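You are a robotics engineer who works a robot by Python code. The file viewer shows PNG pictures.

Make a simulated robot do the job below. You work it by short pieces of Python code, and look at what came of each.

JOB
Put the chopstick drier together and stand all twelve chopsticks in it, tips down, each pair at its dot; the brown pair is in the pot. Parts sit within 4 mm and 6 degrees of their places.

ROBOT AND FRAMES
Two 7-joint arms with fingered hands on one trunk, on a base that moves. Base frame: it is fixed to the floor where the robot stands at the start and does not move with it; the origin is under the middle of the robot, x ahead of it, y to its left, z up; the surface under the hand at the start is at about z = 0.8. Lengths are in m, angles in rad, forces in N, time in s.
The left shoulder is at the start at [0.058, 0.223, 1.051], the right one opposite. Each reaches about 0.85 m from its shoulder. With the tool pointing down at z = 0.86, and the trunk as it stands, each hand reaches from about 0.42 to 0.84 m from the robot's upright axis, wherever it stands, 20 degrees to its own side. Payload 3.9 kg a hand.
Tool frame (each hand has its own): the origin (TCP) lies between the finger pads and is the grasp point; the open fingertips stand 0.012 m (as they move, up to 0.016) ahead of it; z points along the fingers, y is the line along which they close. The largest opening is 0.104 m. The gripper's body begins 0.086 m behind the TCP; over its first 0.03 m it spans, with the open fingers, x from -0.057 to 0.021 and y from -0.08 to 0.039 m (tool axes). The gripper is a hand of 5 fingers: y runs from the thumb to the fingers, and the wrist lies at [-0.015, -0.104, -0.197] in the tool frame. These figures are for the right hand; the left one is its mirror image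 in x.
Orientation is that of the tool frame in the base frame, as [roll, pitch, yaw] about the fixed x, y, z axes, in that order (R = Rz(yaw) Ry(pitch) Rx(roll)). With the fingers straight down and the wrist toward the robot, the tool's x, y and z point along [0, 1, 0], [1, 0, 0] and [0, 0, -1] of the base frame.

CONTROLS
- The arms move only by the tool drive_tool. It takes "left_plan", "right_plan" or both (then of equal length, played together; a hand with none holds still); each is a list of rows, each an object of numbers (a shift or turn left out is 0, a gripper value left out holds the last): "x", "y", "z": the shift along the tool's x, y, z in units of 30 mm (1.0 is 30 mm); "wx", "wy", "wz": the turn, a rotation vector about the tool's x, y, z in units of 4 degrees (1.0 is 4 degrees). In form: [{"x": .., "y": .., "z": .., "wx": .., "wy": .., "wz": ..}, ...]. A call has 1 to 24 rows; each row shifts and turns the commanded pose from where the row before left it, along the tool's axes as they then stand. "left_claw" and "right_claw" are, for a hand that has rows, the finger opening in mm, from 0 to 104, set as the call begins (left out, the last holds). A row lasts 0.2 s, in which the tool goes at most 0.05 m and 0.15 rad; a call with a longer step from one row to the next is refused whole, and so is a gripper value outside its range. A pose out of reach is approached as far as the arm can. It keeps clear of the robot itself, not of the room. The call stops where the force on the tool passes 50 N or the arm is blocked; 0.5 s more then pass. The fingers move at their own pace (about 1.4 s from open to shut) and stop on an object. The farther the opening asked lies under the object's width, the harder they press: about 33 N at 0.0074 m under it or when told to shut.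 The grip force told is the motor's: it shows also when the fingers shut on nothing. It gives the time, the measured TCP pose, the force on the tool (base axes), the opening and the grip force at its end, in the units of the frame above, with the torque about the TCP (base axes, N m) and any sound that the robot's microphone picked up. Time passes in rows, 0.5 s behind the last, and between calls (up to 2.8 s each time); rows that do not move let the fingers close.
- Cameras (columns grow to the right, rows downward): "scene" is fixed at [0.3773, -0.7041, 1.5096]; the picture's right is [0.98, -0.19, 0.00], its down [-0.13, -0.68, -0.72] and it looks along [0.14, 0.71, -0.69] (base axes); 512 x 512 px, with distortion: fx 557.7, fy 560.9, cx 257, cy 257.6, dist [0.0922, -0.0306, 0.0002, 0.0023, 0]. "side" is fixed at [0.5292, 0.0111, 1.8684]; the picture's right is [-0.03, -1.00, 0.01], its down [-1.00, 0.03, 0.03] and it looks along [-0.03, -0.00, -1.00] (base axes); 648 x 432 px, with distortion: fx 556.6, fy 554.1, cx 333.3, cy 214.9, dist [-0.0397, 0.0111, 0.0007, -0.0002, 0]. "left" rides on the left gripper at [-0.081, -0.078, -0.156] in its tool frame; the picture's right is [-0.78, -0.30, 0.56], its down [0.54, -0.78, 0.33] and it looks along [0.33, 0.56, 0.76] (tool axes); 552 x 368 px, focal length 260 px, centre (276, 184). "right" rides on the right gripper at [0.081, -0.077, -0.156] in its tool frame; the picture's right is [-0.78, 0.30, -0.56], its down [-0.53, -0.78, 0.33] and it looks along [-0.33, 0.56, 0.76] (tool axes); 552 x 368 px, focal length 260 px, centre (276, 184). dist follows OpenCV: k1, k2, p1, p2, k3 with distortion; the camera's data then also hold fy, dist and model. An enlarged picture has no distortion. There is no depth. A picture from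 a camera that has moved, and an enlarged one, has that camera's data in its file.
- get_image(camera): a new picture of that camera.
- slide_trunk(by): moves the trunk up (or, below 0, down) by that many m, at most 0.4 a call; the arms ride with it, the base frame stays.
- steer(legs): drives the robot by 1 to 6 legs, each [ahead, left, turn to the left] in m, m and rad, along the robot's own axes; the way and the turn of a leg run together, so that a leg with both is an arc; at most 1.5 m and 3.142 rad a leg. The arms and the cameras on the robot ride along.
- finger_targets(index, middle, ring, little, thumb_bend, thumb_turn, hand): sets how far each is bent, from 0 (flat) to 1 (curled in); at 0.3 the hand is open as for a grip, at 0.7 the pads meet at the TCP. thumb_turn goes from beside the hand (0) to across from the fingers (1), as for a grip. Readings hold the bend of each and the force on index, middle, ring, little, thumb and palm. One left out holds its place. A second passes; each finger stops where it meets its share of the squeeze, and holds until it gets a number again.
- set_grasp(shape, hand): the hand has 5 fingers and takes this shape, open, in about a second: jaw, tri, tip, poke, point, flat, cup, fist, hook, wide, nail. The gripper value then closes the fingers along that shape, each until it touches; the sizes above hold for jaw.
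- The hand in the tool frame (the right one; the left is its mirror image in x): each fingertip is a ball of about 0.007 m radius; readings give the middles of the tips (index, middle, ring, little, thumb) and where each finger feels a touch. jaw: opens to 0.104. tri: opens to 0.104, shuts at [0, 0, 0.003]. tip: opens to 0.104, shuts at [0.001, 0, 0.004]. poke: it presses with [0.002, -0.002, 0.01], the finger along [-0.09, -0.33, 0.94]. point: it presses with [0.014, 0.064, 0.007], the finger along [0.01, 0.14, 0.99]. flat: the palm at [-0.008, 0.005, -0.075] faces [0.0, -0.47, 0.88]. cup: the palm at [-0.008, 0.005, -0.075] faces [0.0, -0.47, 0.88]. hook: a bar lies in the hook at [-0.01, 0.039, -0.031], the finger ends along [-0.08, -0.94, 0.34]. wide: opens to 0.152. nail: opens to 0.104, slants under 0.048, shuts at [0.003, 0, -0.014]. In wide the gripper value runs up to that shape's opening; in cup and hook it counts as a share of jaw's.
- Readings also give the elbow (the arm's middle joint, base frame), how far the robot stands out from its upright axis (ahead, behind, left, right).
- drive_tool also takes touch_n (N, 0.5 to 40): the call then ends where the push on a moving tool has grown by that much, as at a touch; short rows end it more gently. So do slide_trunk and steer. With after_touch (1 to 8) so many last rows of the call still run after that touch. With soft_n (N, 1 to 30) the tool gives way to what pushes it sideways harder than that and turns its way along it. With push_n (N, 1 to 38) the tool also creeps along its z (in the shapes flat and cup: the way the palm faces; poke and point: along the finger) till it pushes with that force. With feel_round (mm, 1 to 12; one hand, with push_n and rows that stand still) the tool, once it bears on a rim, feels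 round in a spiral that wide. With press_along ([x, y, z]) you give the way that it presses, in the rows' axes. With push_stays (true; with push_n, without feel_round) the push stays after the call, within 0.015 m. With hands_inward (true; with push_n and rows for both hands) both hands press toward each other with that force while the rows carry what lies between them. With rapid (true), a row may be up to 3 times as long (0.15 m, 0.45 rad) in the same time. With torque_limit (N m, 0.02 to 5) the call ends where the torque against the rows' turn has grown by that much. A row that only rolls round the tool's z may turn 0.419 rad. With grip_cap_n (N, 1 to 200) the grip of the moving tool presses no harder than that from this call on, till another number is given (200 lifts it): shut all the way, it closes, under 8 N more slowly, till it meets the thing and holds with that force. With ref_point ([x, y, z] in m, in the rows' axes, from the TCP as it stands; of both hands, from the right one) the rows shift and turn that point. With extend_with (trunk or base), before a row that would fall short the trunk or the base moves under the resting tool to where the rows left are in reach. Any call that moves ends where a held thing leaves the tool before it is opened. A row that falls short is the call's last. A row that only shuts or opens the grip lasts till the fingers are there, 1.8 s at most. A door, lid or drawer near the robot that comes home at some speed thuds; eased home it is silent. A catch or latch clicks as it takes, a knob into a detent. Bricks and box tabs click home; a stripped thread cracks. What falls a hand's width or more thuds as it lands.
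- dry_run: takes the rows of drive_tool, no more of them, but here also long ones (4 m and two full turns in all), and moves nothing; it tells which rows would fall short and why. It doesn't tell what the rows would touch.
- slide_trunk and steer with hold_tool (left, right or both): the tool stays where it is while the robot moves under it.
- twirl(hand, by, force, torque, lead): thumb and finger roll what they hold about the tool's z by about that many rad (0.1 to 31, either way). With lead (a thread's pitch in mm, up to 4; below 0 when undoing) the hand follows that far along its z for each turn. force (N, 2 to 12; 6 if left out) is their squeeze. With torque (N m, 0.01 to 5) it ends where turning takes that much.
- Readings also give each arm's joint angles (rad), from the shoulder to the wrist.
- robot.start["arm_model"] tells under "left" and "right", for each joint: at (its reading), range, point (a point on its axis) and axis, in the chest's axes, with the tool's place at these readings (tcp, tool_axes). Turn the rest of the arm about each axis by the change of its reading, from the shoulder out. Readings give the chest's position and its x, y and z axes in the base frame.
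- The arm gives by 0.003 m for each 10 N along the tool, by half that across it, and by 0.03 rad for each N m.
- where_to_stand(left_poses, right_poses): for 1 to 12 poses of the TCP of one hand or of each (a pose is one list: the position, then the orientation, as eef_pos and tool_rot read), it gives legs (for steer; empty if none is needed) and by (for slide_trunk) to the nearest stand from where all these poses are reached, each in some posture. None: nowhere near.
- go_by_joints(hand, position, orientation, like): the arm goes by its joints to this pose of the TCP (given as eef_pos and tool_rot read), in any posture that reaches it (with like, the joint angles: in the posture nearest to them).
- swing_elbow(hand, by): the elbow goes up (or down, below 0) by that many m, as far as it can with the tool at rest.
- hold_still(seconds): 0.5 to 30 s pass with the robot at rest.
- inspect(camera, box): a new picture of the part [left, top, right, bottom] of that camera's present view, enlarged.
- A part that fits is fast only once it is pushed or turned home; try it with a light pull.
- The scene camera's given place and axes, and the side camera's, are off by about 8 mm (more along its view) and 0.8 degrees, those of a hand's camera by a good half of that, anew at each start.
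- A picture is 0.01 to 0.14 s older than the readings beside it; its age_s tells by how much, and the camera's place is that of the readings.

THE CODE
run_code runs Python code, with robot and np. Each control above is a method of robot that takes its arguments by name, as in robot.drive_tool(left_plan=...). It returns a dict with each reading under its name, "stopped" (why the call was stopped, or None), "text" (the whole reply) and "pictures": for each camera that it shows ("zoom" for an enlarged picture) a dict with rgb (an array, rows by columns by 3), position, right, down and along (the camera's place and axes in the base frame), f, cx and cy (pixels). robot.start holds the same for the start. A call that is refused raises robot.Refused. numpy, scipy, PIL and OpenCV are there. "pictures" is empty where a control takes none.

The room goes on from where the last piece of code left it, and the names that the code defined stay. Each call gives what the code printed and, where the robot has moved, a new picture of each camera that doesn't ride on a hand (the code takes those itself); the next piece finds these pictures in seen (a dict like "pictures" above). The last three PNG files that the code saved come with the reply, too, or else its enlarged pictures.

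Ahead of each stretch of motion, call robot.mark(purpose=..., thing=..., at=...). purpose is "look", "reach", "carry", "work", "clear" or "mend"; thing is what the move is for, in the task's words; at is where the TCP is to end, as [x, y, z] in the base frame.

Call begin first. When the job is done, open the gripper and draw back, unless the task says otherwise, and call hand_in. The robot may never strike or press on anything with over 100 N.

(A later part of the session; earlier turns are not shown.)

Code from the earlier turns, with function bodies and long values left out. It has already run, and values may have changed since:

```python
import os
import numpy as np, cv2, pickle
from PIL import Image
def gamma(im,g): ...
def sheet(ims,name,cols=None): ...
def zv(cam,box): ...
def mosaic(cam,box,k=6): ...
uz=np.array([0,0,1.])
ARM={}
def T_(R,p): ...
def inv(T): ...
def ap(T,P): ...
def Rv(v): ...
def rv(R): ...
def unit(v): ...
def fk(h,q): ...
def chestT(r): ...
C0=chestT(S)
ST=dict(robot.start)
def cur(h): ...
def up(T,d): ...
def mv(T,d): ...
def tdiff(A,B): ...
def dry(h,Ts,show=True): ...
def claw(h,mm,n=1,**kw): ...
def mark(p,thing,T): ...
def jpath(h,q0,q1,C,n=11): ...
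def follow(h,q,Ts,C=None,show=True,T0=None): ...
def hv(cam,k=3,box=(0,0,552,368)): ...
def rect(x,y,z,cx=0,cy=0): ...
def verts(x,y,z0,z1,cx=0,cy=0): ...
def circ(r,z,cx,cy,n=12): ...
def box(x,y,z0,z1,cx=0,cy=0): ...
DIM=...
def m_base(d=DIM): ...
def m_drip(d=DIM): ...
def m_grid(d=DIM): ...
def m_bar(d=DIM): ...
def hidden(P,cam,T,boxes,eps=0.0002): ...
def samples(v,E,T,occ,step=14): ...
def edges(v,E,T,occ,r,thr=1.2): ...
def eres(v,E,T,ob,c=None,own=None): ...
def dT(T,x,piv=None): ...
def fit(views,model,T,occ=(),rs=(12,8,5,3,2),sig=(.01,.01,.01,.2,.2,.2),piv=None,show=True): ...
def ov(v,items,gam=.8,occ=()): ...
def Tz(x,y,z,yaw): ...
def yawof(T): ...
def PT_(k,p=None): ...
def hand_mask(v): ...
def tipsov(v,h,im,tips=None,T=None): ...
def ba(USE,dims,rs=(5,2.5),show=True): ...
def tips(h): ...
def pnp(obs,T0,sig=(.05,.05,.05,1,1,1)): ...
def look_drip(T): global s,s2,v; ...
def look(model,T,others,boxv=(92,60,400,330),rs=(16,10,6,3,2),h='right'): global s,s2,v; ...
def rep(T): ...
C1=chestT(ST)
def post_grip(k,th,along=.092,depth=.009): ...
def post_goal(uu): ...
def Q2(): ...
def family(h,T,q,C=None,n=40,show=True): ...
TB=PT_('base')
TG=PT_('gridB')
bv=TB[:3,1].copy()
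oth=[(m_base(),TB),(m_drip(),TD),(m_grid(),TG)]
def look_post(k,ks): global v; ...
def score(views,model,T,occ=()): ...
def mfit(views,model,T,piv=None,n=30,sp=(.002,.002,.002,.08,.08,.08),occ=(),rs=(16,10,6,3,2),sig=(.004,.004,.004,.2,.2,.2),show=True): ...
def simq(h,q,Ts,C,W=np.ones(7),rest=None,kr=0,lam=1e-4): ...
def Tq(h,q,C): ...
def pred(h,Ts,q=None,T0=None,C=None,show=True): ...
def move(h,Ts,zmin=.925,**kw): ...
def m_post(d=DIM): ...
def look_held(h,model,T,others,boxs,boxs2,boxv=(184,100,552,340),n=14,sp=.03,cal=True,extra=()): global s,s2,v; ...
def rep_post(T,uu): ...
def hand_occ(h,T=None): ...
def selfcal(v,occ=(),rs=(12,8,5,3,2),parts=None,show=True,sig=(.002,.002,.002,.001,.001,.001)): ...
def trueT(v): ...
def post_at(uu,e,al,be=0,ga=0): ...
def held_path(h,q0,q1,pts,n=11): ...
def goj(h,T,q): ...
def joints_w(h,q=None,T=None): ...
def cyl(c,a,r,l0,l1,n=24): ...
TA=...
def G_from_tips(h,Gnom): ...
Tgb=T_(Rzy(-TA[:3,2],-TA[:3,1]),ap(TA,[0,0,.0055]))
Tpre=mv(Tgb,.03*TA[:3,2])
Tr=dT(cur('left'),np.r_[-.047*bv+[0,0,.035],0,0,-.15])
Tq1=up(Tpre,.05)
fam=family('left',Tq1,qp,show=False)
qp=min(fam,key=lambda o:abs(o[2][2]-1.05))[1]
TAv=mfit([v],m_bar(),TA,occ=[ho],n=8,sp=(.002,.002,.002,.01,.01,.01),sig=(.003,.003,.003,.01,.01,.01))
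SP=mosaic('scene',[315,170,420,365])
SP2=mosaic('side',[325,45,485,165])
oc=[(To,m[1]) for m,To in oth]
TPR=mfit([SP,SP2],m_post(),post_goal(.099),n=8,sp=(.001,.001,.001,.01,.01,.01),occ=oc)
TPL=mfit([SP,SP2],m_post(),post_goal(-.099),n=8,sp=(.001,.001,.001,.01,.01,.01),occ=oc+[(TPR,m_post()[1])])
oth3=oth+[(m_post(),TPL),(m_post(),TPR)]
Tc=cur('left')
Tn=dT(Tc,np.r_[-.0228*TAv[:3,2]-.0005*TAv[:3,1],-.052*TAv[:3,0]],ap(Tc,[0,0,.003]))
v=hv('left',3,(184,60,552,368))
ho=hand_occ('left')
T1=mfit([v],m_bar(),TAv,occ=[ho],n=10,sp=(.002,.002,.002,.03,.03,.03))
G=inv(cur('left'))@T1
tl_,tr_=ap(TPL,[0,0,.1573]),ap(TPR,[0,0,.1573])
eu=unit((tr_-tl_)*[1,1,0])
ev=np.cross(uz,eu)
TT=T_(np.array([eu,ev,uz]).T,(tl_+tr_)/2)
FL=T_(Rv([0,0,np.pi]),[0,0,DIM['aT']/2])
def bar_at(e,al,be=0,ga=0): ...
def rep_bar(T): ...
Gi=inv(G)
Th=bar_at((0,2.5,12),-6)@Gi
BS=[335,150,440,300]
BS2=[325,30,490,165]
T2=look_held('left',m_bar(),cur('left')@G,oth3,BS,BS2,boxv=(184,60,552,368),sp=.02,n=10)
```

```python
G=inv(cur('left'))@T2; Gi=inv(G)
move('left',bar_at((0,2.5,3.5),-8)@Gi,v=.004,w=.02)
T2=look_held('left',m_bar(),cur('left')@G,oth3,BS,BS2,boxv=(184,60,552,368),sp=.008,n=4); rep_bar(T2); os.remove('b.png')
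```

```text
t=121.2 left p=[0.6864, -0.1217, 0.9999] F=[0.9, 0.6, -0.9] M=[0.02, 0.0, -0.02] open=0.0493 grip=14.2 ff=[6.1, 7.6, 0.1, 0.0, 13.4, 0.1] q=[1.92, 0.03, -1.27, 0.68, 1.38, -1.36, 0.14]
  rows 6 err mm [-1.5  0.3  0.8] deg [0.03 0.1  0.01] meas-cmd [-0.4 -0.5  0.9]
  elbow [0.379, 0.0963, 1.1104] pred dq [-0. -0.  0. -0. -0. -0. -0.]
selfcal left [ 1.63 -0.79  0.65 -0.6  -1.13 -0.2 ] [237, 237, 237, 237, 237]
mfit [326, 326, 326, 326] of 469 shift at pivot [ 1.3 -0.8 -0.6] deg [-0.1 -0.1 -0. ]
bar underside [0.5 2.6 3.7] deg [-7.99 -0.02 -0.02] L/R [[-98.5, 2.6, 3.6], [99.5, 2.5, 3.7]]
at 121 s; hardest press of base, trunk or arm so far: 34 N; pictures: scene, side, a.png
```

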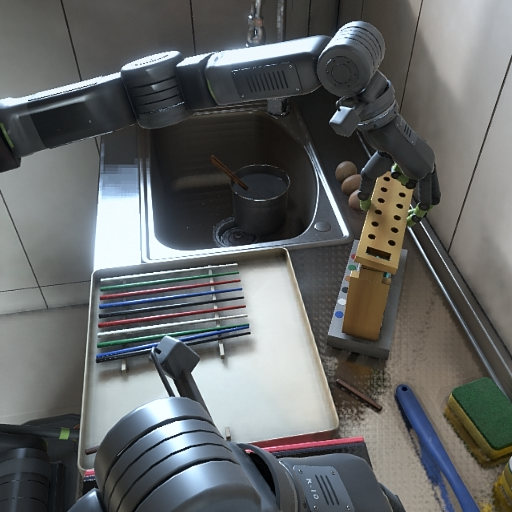

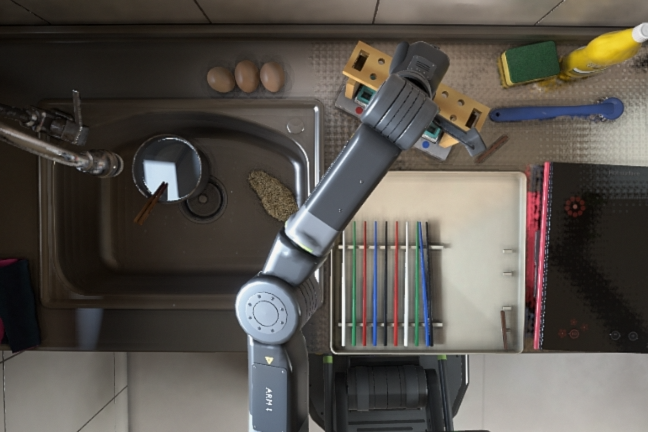

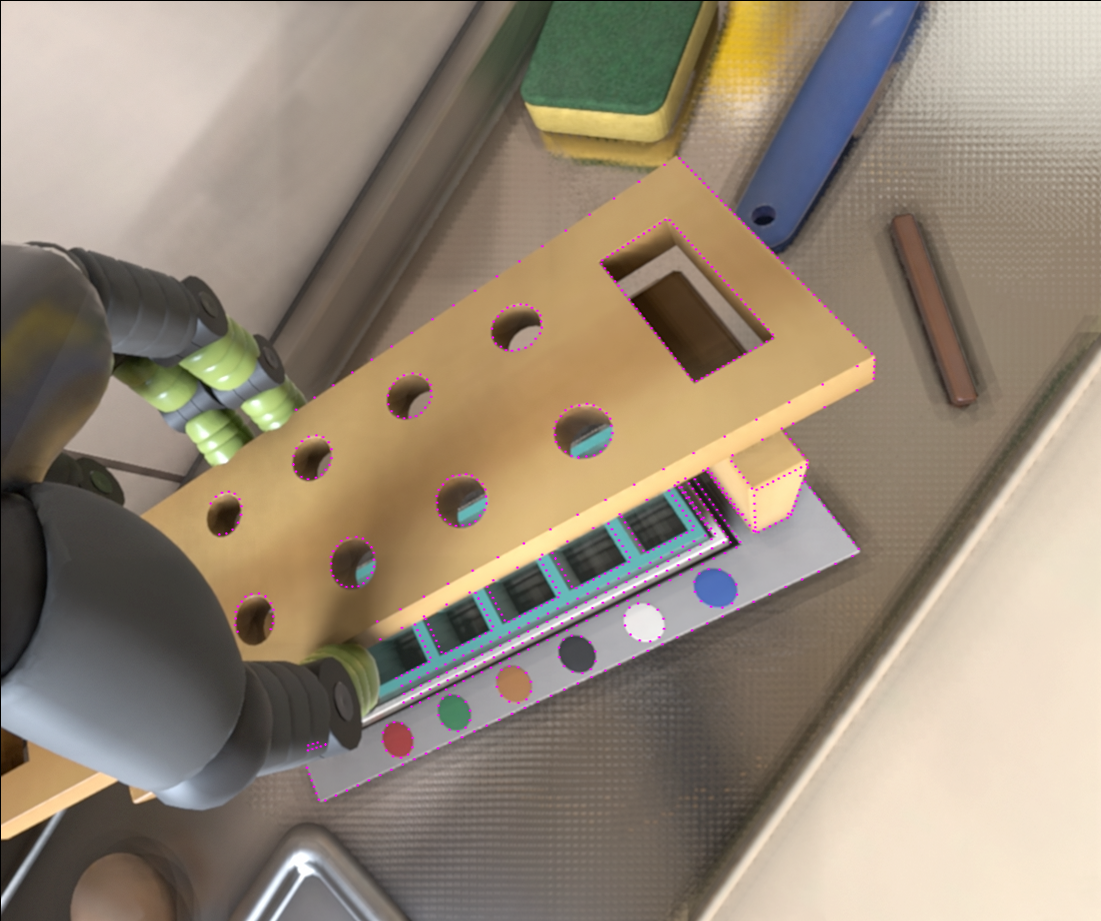

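```python
G=inv(cur('left'))@T2; Gi=inv(G)
mark('work','top bar',bar_at((0,0,-32),0)@Gi)
move('left',[bar_at(e,a)@Gi for e,a in [((0,2.5,2),-8),((0,2.5,-.9),-8),((0,-1.5,-.9),-8)]],v=.002,w=.02,blend=0,ease=(0,0),touch_n=4)
T2=look_held('left',m_bar(),cur('left')@G,oth3,BS,BS2,boxv=(184,60,552,368),sp=.008,n=4); rep_bar(T2)
z=zv('left',[385,115,477,200]); z2=zv('side',[335,35,405,105]); sheet([gamma(z.rgb,.8),gamma(z2.rgb,.8)],'b')
```

```text
t=122.8 left p=[0.6838, -0.1198, 0.9947] F=[0.1, -0.4, -1.6] M=[0.0, 0.04, -0.01] open=0.0493 grip=13.9 ff=[6.2, 7.6, 0.0, 0.0, 13.4, 0.0] q=[1.91, 0.06, -1.28, 0.74, 1.37, -1.36, 0.17]
  rows 5 err mm [ 0.7 -0.5 -0.6] deg [ 0.03 -0.02 -0.02] meas-cmd [ 0.3 -0.9  0.3]
  elbow [0.3834, 0.1029, 1.109] pred dq [-0.  0.  0.  0. -0. -0. -0.]
selfcal left [ 0.35 -0.42  1.01 -0.46  0.6   0.71] [213, 213, 213, 213, 212]
mfit [369, 369, 369, 369] of 471 shift at pivot [-0.5  0.4  0.3] deg [0.  0.1 0.1]
bar underside [ 0.  -1.3 -1.3] deg [-8.09 -0.01  0.1 ] L/R [[-99.0, -1.5, -1.3], [99.0, -1.1, -1.3]]
at 123 s; hardest press of base, trunk or arm so far: 34 N; pictures: scene, side, a.png, b.png
```

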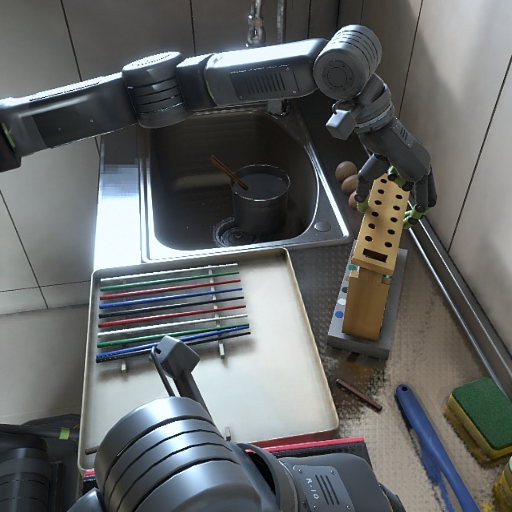

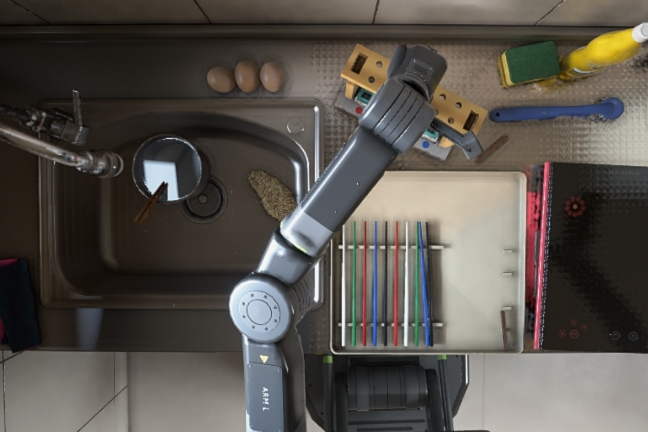

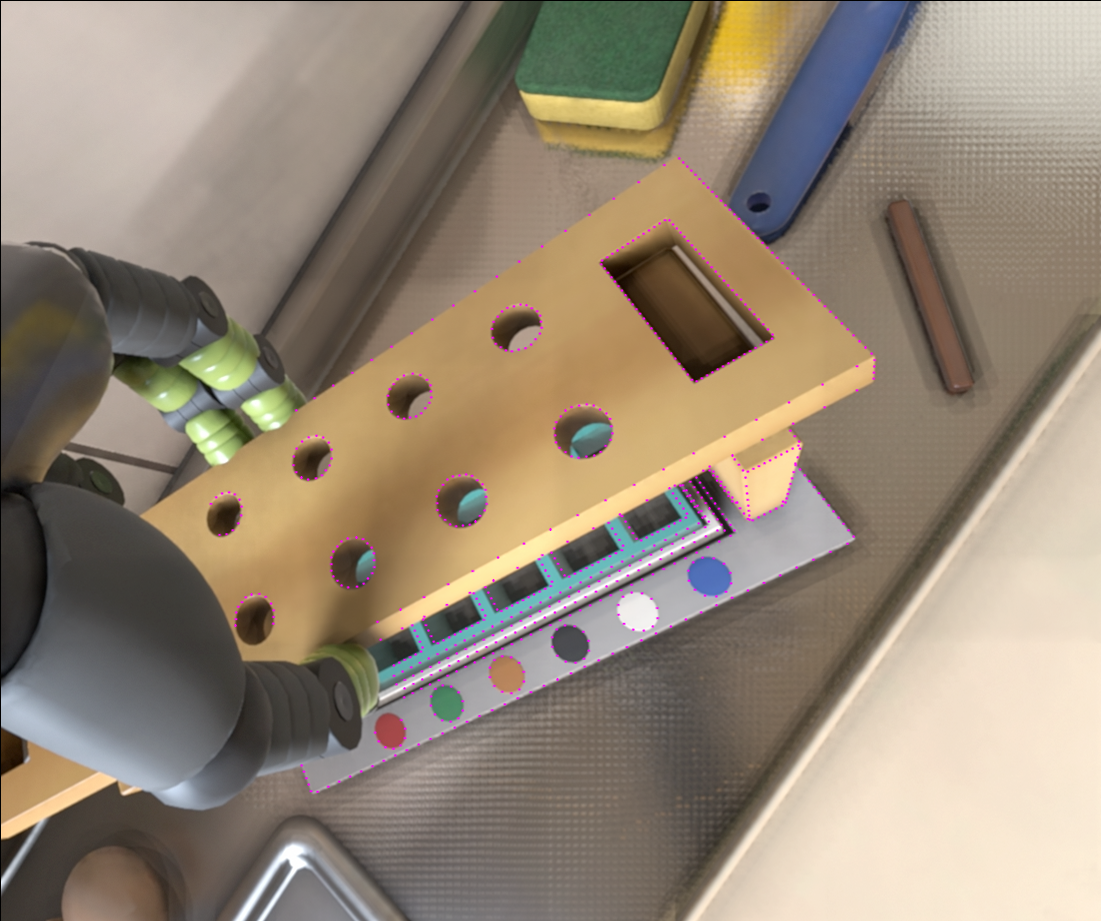

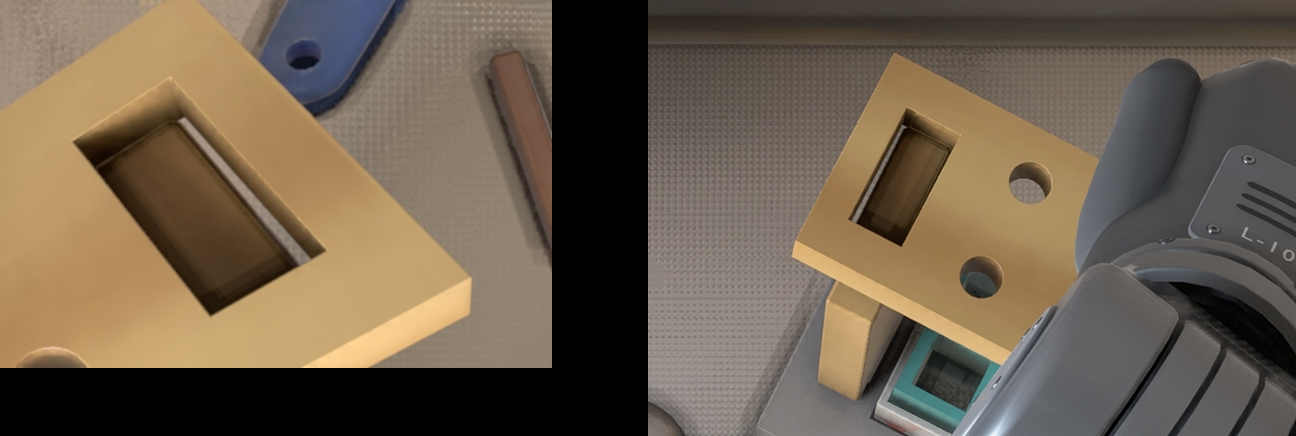

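```python
import inspect as _i
import dis
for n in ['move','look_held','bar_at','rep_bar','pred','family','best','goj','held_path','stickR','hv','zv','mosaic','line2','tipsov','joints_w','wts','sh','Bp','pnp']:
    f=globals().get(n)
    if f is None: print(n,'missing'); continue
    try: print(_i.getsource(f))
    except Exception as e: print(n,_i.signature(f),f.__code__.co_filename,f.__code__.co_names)
print(BS,BS2); print(T2.round(4)); rep_bar(T2); print(cur('left').round(4)); print(TT.round(4)); print(TB.round(4)); print(TG.round(4))
T2=look_held('left',m_bar(),T2,oth3,BS,BS2,boxv=(184,60,552,368),sp=.008,n=4); rep_bar(T2)
```

```text
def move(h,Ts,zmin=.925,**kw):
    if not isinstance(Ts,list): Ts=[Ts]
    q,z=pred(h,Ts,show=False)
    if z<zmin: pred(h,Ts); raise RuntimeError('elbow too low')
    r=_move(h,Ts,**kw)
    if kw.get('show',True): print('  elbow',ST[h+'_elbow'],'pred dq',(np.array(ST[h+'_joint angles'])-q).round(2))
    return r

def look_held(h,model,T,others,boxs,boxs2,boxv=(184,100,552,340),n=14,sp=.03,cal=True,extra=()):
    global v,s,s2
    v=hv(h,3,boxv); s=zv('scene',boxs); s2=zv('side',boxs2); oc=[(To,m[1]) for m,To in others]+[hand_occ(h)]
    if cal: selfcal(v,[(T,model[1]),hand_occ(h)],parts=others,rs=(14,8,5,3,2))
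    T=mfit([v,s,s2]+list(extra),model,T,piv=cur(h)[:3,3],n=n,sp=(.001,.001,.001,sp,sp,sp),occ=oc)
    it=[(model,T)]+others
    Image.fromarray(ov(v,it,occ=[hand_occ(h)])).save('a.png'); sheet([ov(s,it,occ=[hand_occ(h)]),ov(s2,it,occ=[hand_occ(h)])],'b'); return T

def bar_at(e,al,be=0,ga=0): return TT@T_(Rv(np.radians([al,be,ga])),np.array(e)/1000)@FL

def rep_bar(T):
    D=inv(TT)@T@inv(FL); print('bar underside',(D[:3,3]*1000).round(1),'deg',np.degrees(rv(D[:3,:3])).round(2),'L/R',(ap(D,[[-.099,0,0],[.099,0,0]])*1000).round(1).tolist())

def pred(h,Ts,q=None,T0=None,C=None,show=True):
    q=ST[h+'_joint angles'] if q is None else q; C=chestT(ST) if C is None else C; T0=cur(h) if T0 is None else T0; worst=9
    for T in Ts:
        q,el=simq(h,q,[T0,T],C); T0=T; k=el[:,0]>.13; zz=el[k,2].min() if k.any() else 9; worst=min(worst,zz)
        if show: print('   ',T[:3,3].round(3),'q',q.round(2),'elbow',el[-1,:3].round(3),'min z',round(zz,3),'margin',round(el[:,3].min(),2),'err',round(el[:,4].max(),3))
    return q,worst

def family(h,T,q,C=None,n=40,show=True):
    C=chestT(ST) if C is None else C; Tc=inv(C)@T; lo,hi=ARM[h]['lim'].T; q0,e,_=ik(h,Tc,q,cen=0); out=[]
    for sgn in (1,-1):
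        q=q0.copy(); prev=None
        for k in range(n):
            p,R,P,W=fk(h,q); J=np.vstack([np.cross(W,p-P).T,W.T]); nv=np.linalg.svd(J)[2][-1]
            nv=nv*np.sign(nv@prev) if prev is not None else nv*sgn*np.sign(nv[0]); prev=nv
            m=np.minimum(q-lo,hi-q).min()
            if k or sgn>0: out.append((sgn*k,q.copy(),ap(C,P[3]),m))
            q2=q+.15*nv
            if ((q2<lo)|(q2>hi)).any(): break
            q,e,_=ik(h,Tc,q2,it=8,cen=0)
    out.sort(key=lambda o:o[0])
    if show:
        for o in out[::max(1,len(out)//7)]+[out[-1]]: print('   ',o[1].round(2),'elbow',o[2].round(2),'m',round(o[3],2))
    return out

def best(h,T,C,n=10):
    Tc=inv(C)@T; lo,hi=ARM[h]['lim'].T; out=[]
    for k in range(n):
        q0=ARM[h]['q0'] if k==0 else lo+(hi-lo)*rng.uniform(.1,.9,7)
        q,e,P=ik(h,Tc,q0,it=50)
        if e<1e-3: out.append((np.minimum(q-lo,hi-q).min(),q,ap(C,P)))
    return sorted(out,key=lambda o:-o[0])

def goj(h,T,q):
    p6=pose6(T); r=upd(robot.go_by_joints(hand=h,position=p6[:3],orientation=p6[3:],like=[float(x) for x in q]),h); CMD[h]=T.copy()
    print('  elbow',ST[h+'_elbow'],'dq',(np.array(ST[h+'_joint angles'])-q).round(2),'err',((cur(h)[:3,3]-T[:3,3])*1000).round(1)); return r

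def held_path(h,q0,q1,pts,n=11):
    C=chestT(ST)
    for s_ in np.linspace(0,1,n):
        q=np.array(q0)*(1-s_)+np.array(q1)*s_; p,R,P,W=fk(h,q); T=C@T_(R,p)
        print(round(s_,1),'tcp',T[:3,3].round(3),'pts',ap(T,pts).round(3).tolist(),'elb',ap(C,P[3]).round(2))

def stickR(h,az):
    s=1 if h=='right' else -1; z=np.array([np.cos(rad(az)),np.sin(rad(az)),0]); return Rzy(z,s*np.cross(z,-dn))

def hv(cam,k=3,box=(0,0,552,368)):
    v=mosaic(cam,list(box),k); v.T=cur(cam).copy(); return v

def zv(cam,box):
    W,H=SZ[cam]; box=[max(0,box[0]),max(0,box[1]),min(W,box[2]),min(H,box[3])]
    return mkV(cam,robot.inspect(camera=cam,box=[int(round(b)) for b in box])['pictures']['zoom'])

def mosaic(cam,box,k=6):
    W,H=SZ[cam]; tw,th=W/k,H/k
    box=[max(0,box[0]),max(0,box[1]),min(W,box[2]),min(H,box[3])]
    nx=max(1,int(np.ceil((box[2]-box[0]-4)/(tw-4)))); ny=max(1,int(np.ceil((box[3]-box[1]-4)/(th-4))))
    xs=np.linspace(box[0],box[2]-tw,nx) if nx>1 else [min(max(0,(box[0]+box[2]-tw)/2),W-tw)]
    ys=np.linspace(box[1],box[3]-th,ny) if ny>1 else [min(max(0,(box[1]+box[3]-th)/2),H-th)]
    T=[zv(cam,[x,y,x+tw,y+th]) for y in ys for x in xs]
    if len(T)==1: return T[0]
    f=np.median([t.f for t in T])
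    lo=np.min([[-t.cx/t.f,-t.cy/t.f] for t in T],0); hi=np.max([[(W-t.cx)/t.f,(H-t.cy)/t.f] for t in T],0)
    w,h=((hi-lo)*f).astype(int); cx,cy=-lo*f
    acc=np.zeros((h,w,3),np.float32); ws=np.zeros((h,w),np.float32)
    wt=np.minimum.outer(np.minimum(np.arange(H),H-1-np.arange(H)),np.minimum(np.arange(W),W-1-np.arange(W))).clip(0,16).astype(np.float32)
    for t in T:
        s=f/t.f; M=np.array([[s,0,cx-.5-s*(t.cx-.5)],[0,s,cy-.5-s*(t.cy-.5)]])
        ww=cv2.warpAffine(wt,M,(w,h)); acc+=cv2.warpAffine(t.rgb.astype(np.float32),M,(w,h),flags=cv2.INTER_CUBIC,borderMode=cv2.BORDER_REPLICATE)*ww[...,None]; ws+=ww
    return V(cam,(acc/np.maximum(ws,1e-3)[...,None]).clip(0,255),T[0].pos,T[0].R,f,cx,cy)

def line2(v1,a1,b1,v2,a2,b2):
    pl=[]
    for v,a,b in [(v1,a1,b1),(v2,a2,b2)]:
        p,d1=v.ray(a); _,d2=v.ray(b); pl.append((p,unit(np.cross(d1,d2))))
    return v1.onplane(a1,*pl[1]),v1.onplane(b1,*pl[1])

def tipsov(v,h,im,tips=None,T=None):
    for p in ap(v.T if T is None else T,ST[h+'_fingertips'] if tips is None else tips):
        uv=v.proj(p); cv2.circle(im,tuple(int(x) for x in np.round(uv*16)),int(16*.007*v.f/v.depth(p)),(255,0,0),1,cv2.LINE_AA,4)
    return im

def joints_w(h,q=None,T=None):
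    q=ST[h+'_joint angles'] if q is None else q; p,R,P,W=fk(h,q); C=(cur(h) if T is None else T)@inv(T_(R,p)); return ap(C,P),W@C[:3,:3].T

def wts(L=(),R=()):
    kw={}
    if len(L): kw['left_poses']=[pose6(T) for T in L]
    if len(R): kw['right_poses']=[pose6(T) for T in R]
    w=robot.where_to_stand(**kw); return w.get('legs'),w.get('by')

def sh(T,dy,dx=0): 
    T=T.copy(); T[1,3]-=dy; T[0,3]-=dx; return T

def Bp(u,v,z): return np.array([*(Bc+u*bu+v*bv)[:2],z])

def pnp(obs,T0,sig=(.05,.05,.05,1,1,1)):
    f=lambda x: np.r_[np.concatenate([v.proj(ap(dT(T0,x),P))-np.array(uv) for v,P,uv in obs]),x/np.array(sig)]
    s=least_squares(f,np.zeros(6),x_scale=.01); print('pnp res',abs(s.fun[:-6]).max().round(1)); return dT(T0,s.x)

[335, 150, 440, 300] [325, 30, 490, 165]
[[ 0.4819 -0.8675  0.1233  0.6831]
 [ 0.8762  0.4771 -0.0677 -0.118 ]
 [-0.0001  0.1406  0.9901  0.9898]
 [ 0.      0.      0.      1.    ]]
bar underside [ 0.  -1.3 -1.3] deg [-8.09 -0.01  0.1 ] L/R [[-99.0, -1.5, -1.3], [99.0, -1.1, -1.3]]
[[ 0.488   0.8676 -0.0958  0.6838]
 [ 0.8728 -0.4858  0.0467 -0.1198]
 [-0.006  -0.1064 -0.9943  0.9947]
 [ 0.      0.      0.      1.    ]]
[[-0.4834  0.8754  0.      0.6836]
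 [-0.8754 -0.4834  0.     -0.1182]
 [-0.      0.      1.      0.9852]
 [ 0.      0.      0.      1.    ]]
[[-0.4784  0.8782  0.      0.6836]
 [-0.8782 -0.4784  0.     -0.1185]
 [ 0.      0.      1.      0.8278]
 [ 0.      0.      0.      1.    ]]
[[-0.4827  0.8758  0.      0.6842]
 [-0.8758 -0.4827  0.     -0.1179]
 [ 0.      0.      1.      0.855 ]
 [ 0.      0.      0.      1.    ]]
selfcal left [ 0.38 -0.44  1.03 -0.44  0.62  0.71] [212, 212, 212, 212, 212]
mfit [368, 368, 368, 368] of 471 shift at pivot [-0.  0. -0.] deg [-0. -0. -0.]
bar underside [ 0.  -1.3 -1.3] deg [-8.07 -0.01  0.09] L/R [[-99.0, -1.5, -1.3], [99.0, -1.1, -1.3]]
at 123 s; hardest press of base, trunk or arm so far: 34 N; pictures: a.png, b.png
```

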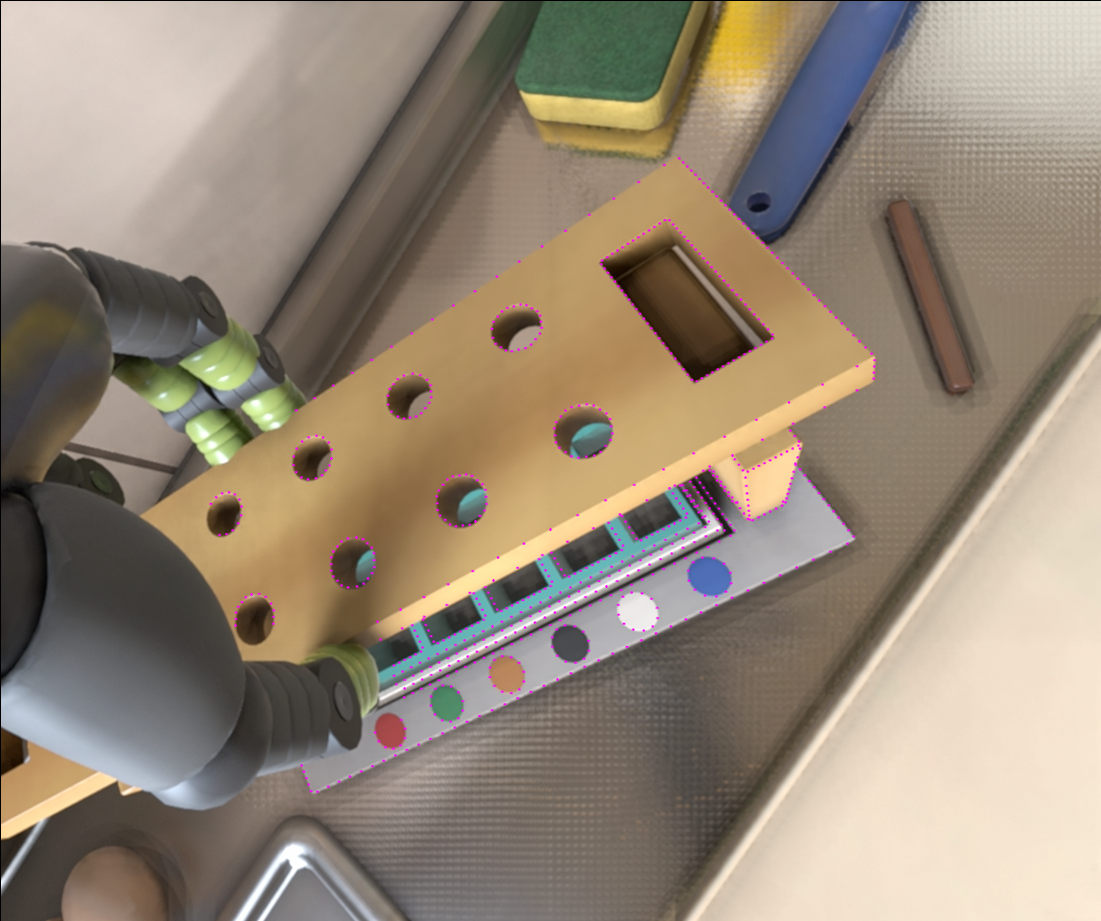

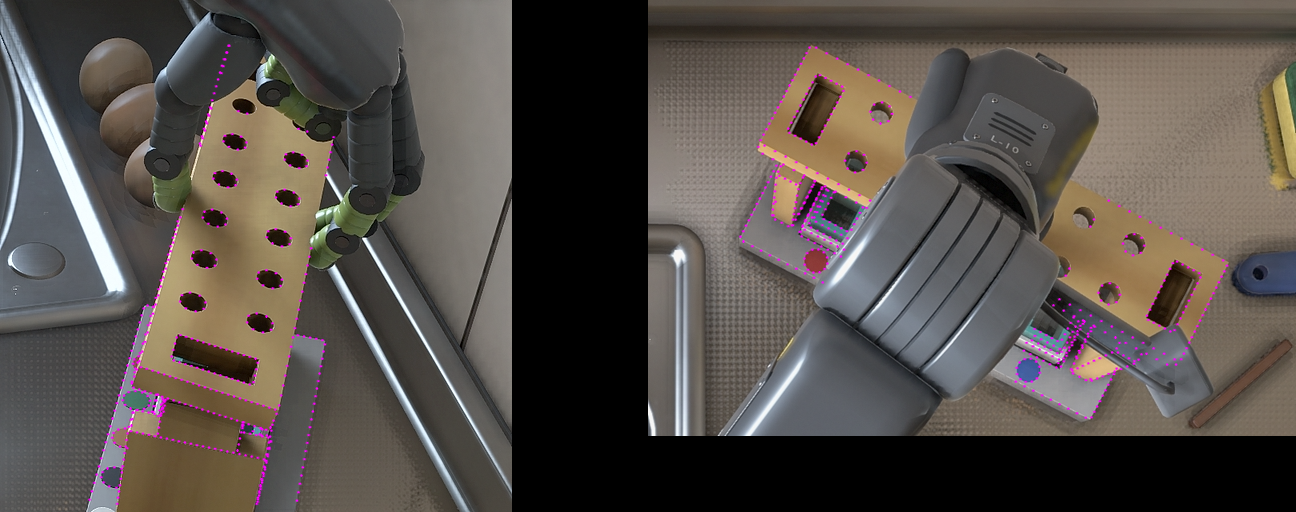

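```python
G=inv(cur('left'))@T2; Gi=inv(G)
Ts=[bar_at(e,a)@Gi for e,a in [((0,-1.3,-3),-4),((0,-.8,-6),-1),((0,-.3,-12),0),((0,0,-34),0)]]
mark('work','top bar',Ts[-1])
r=move('left',Ts,v=.004,w=.025,blend=0,ease=(0,0),touch_n=5,ref='meas')
T2=look_held('left',m_bar(),cur('left')@G,oth3,BS,BS2,boxv=(184,60,552,368),sp=.008,n=4); rep_bar(T2)
```

```text
t=125.5 left p=[0.6834, -0.1201, 0.9636] F=[-0.2, 0.2, 0.6] M=[0.04, 0.05, -0.06] open=0.0489 grip=13.0 ff=[6.1, 6.6, 0.0, 0.1, 12.6, 0.1] q=[1.8, 0.22, -1.28, 1.06, 1.26, -1.21, 0.33]
  rows 12 err mm [-0.2 -0.4  1.4] deg [-0.37  0.06 -0.03] meas-cmd [-0.  -1.2  1.7]
  elbow [0.3833, 0.1551, 1.0749] pred dq [-0.   -0.    0.02  0.   -0.01 -0.01 -0.  ]
selfcal left [ 1.23  0.61  2.18 -0.85 -0.5  -0.54] [361, 361, 361, 361, 361]
mfit [338, 338, 338, 338] of 443 shift at pivot [-0.5  0.8  0.2] deg [ 0.3 -0.4  0.3]
bar underside [  0.   -0.7 -32.4] deg [0.38 0.12 0.29] L/R [[-99.0, -1.2, -32.2], [99.0, -0.2, -32.5]]
at 125 s; hardest press of base, trunk or arm so far: 34 N; pictures: scene, side, a.png, b.png
```

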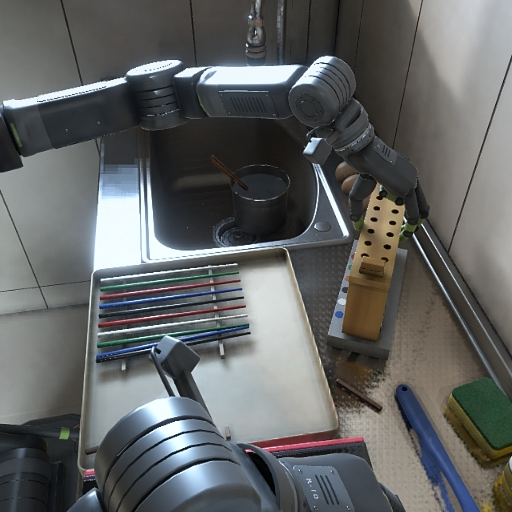

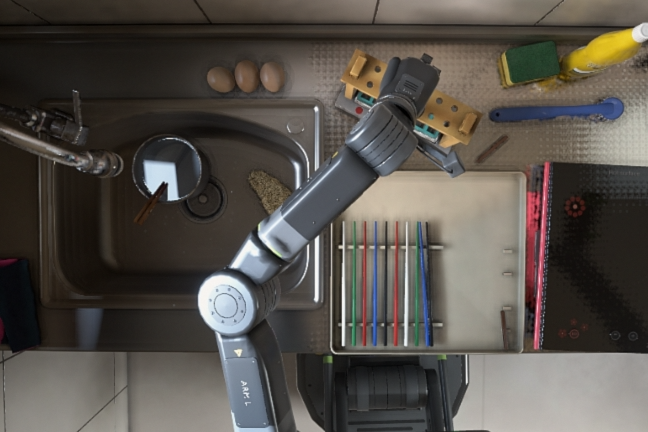

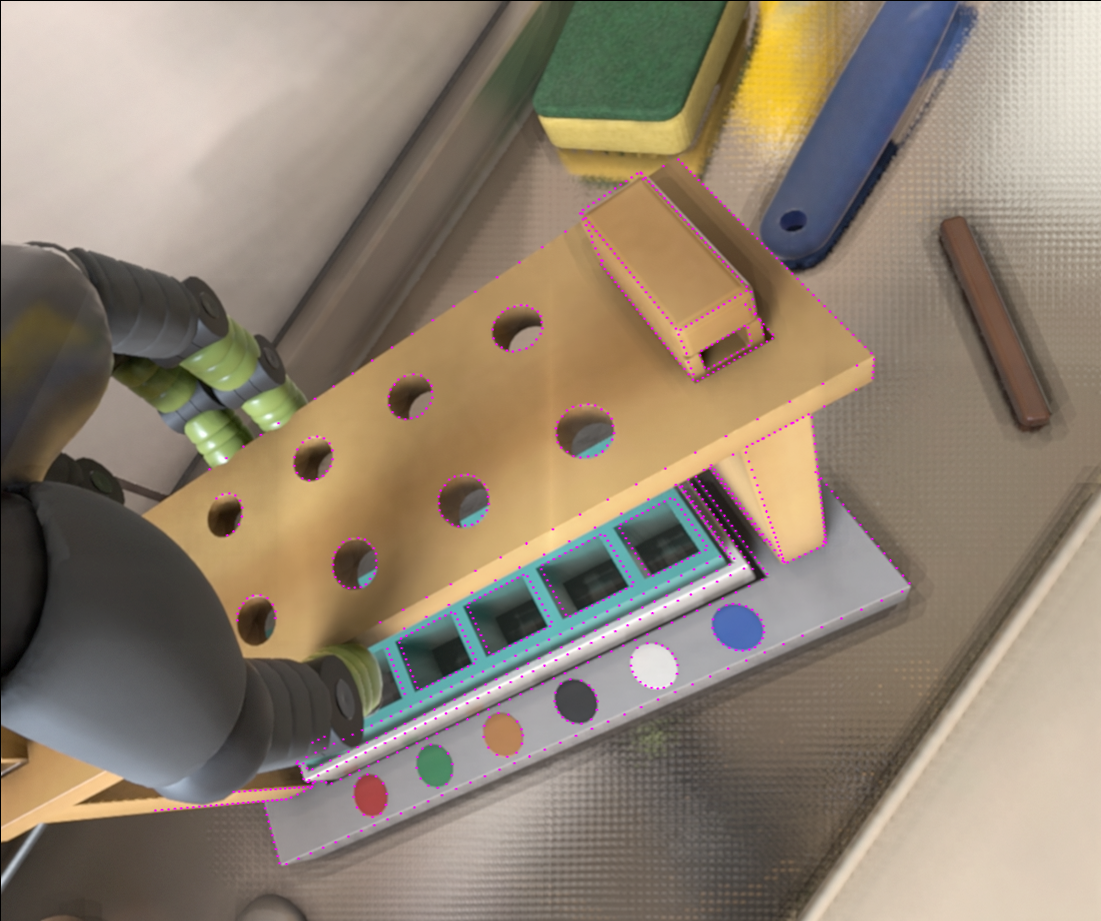

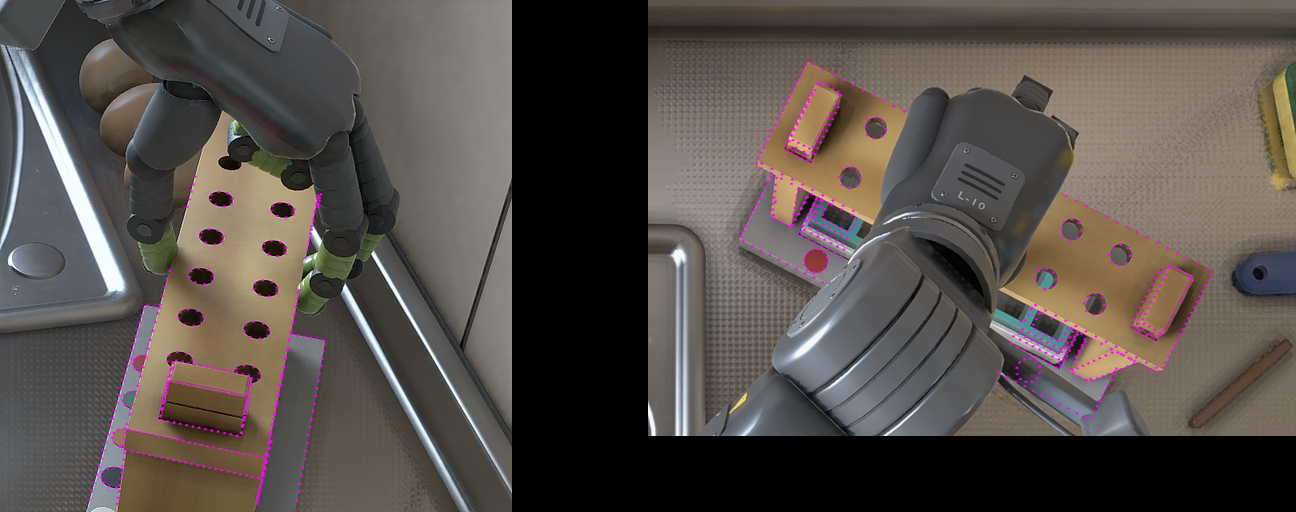

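```python
import time
tips('left')
for h in ARM:
    print(h,ARM[h]['lim'].round(2).tolist()); p,R,P,W=fk(h,ARM[h]['q0']); print(P.round(3).tolist(), p.round(3))
P=ARM['right']['p']; print([round(float(np.linalg.norm(P[i]-P[j])),3) for i,j in [(1,3),(3,5),(5,6)]])
print({k:ST[k] for k in ST if 'stand' in k or 'chest' in k or 'base' in k or 'trunk' in k})
a=mosaic('scene',[85,255,270,375],6); a.save('a'); b=mosaic('side',[325,205,460,355],6); b.save('b')
c=hv('right',3); c.save('c'); print(a.rgb.shape,b.rgb.shape,c.rgb.shape)
```

```text
tips [[-9.4, 31.3, 3.8], [9.3, 32.0, 3.1], [25.4, -4.0, -64.5], [37.0, -5.8, -69.9], [-0.4, -33.4, 3.0]] {'left_touch': [[-0.0091, 0.0279, 0.0038], [0.0088, 0.0282, 0.003], None, None, [-0.0005, -0.0275, 0.0027]]}
left [[-1.15, 2.97], [-0.4, 2.57], [-2.57, 2.57], [0.03, 2.51], [-2.86, 2.86], [-2.01, 2.01], [-3.0, 3.0]]
[[0.038, 0.154, 0.0], [0.038, 0.224, 0.0], [0.128, 0.262, 0.009], [0.342, 0.339, 0.045], [0.377, 0.291, 0.125], [0.412, 0.174, 0.29], [0.452, 0.174, 0.252]] [0.548 0.158 0.113]
right [[-1.15, 2.97], [-0.4, 2.57], [-2.57, 2.57], [0.03, 2.51], [-2.86, 2.86], [-2.01, 2.01], [-3.0, 3.0]]
[[0.038, -0.153, 0.0], [0.038, -0.222, 0.001], [0.038, -0.302, 0.058], [0.053, -0.482, 0.201], [0.131, -0.423, 0.22], [0.276, -0.278, 0.228], [0.316, -0.278, 0.19]] [ 0.412 -0.264  0.051]
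[0.328, 0.303, 0.055]
{'trunk travel left (down, up)': [-0.172, 0.22], 'stands out': [0.749, 0.424, 0.349, 0.612], 'chest position': [0.0226, -0.1221, 1.0542], 'chest axes': [[0.985, 0.0003, -0.1727], [0.0, 1.0, 0.0018], [0.1727, -0.0018, 0.985]], 'hardest press of base, trunk or arm so far': '34 N'}
(722, 1111, 3) (902, 810, 3) (1102, 1653, 3)
at 125 s; hardest press of base, trunk or arm so far: 34 N; pictures: a.png, b.png, c.png
```

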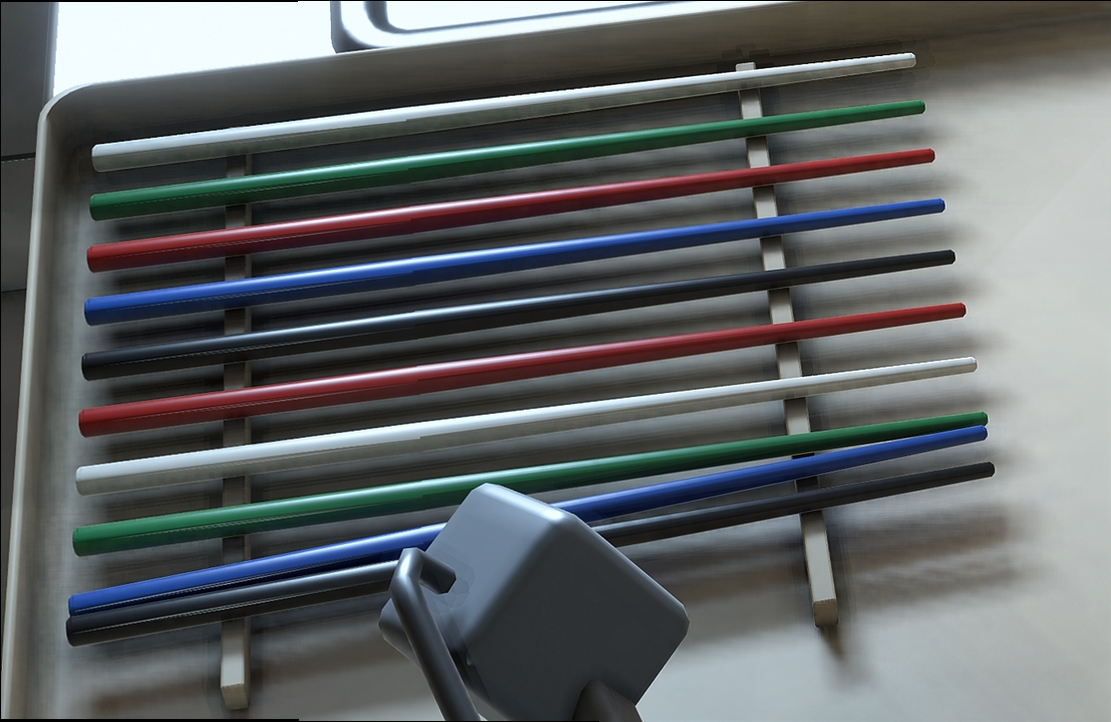

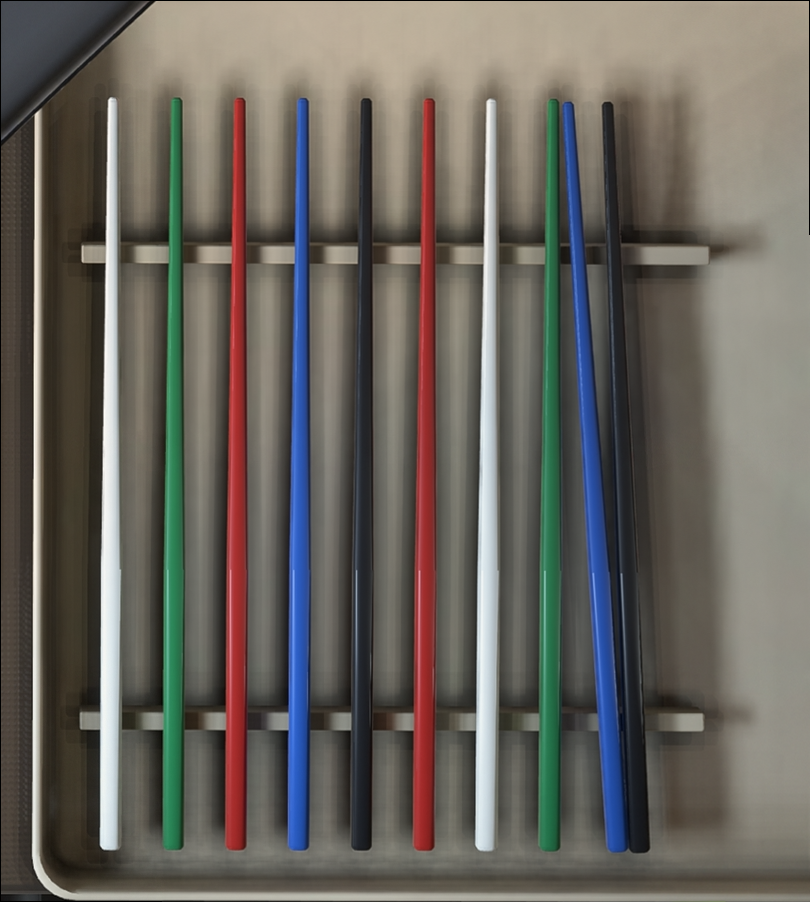

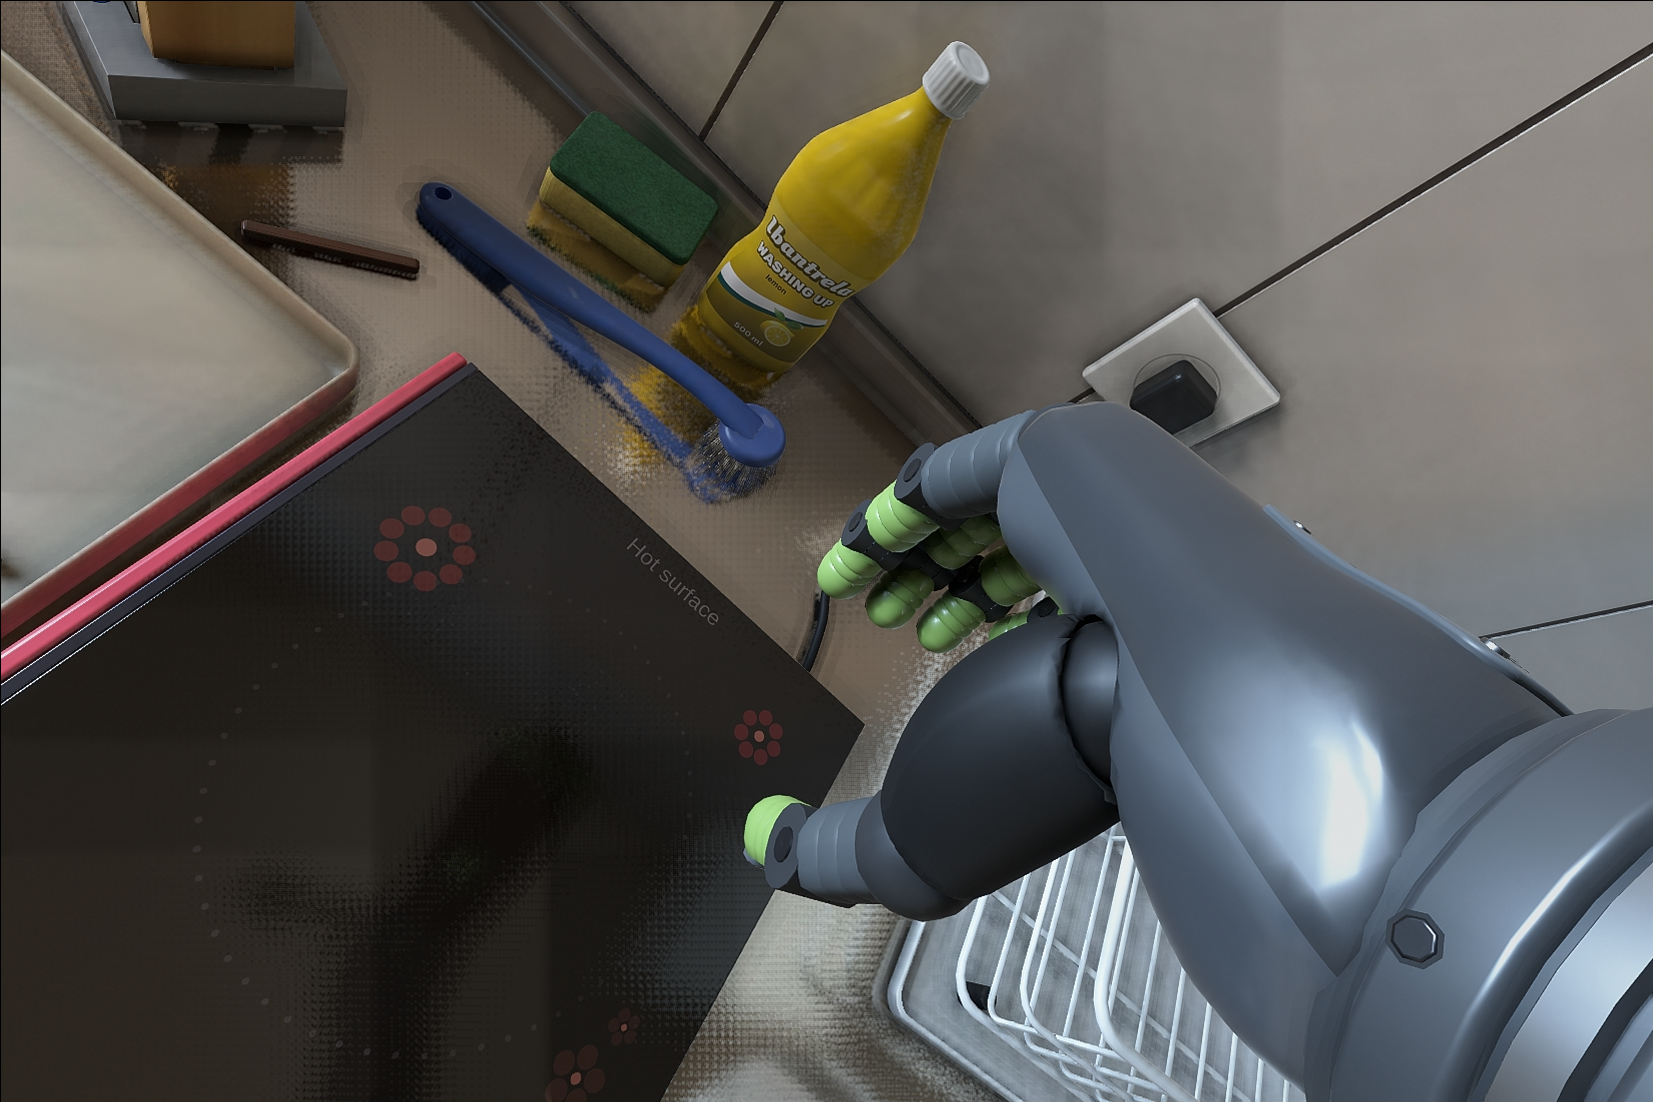

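```python
print(C0.round(4),C1.round(4),chestT(ST).round(4))
p1s=zv('scene',[310,350,395,435]); p1t=zv('side',[450,120,558,192]); p2t=zv('side',[460,290,568,362]); p1l=hv('left',6,(460,110,552,171)); p1r=hv('right',6,(60,50,152,111))
p1l2=hv('left',6,(460,110,552,230))
sheet([p1s,p1t],'a'); sheet([p2t,p1r],'b'); p1l2.save('c')
```

```text
[[ 0.9858  0.      0.1682  0.0198]
 [ 0.0001  1.     -0.0007 -0.0014]
 [-0.1682  0.0007  0.9858  1.0568]
 [ 0.      0.      0.      1.    ]] [[ 0.9348 -0.      0.3553  0.0751]
 [-0.0001  1.      0.0004  0.001 ]
 [-0.3553 -0.0004  0.9348  0.939 ]
 [ 0.      0.      0.      1.    ]] [[ 0.985   0.      0.1727  0.0226]
 [ 0.0003  1.     -0.0018 -0.1221]
 [-0.1727  0.0018  0.985   1.0542]
 [ 0.      0.      0.      1.    ]]
at 125 s; hardest press of base, trunk or arm so far: 34 N; pictures: a.png, b.png, c.png
```

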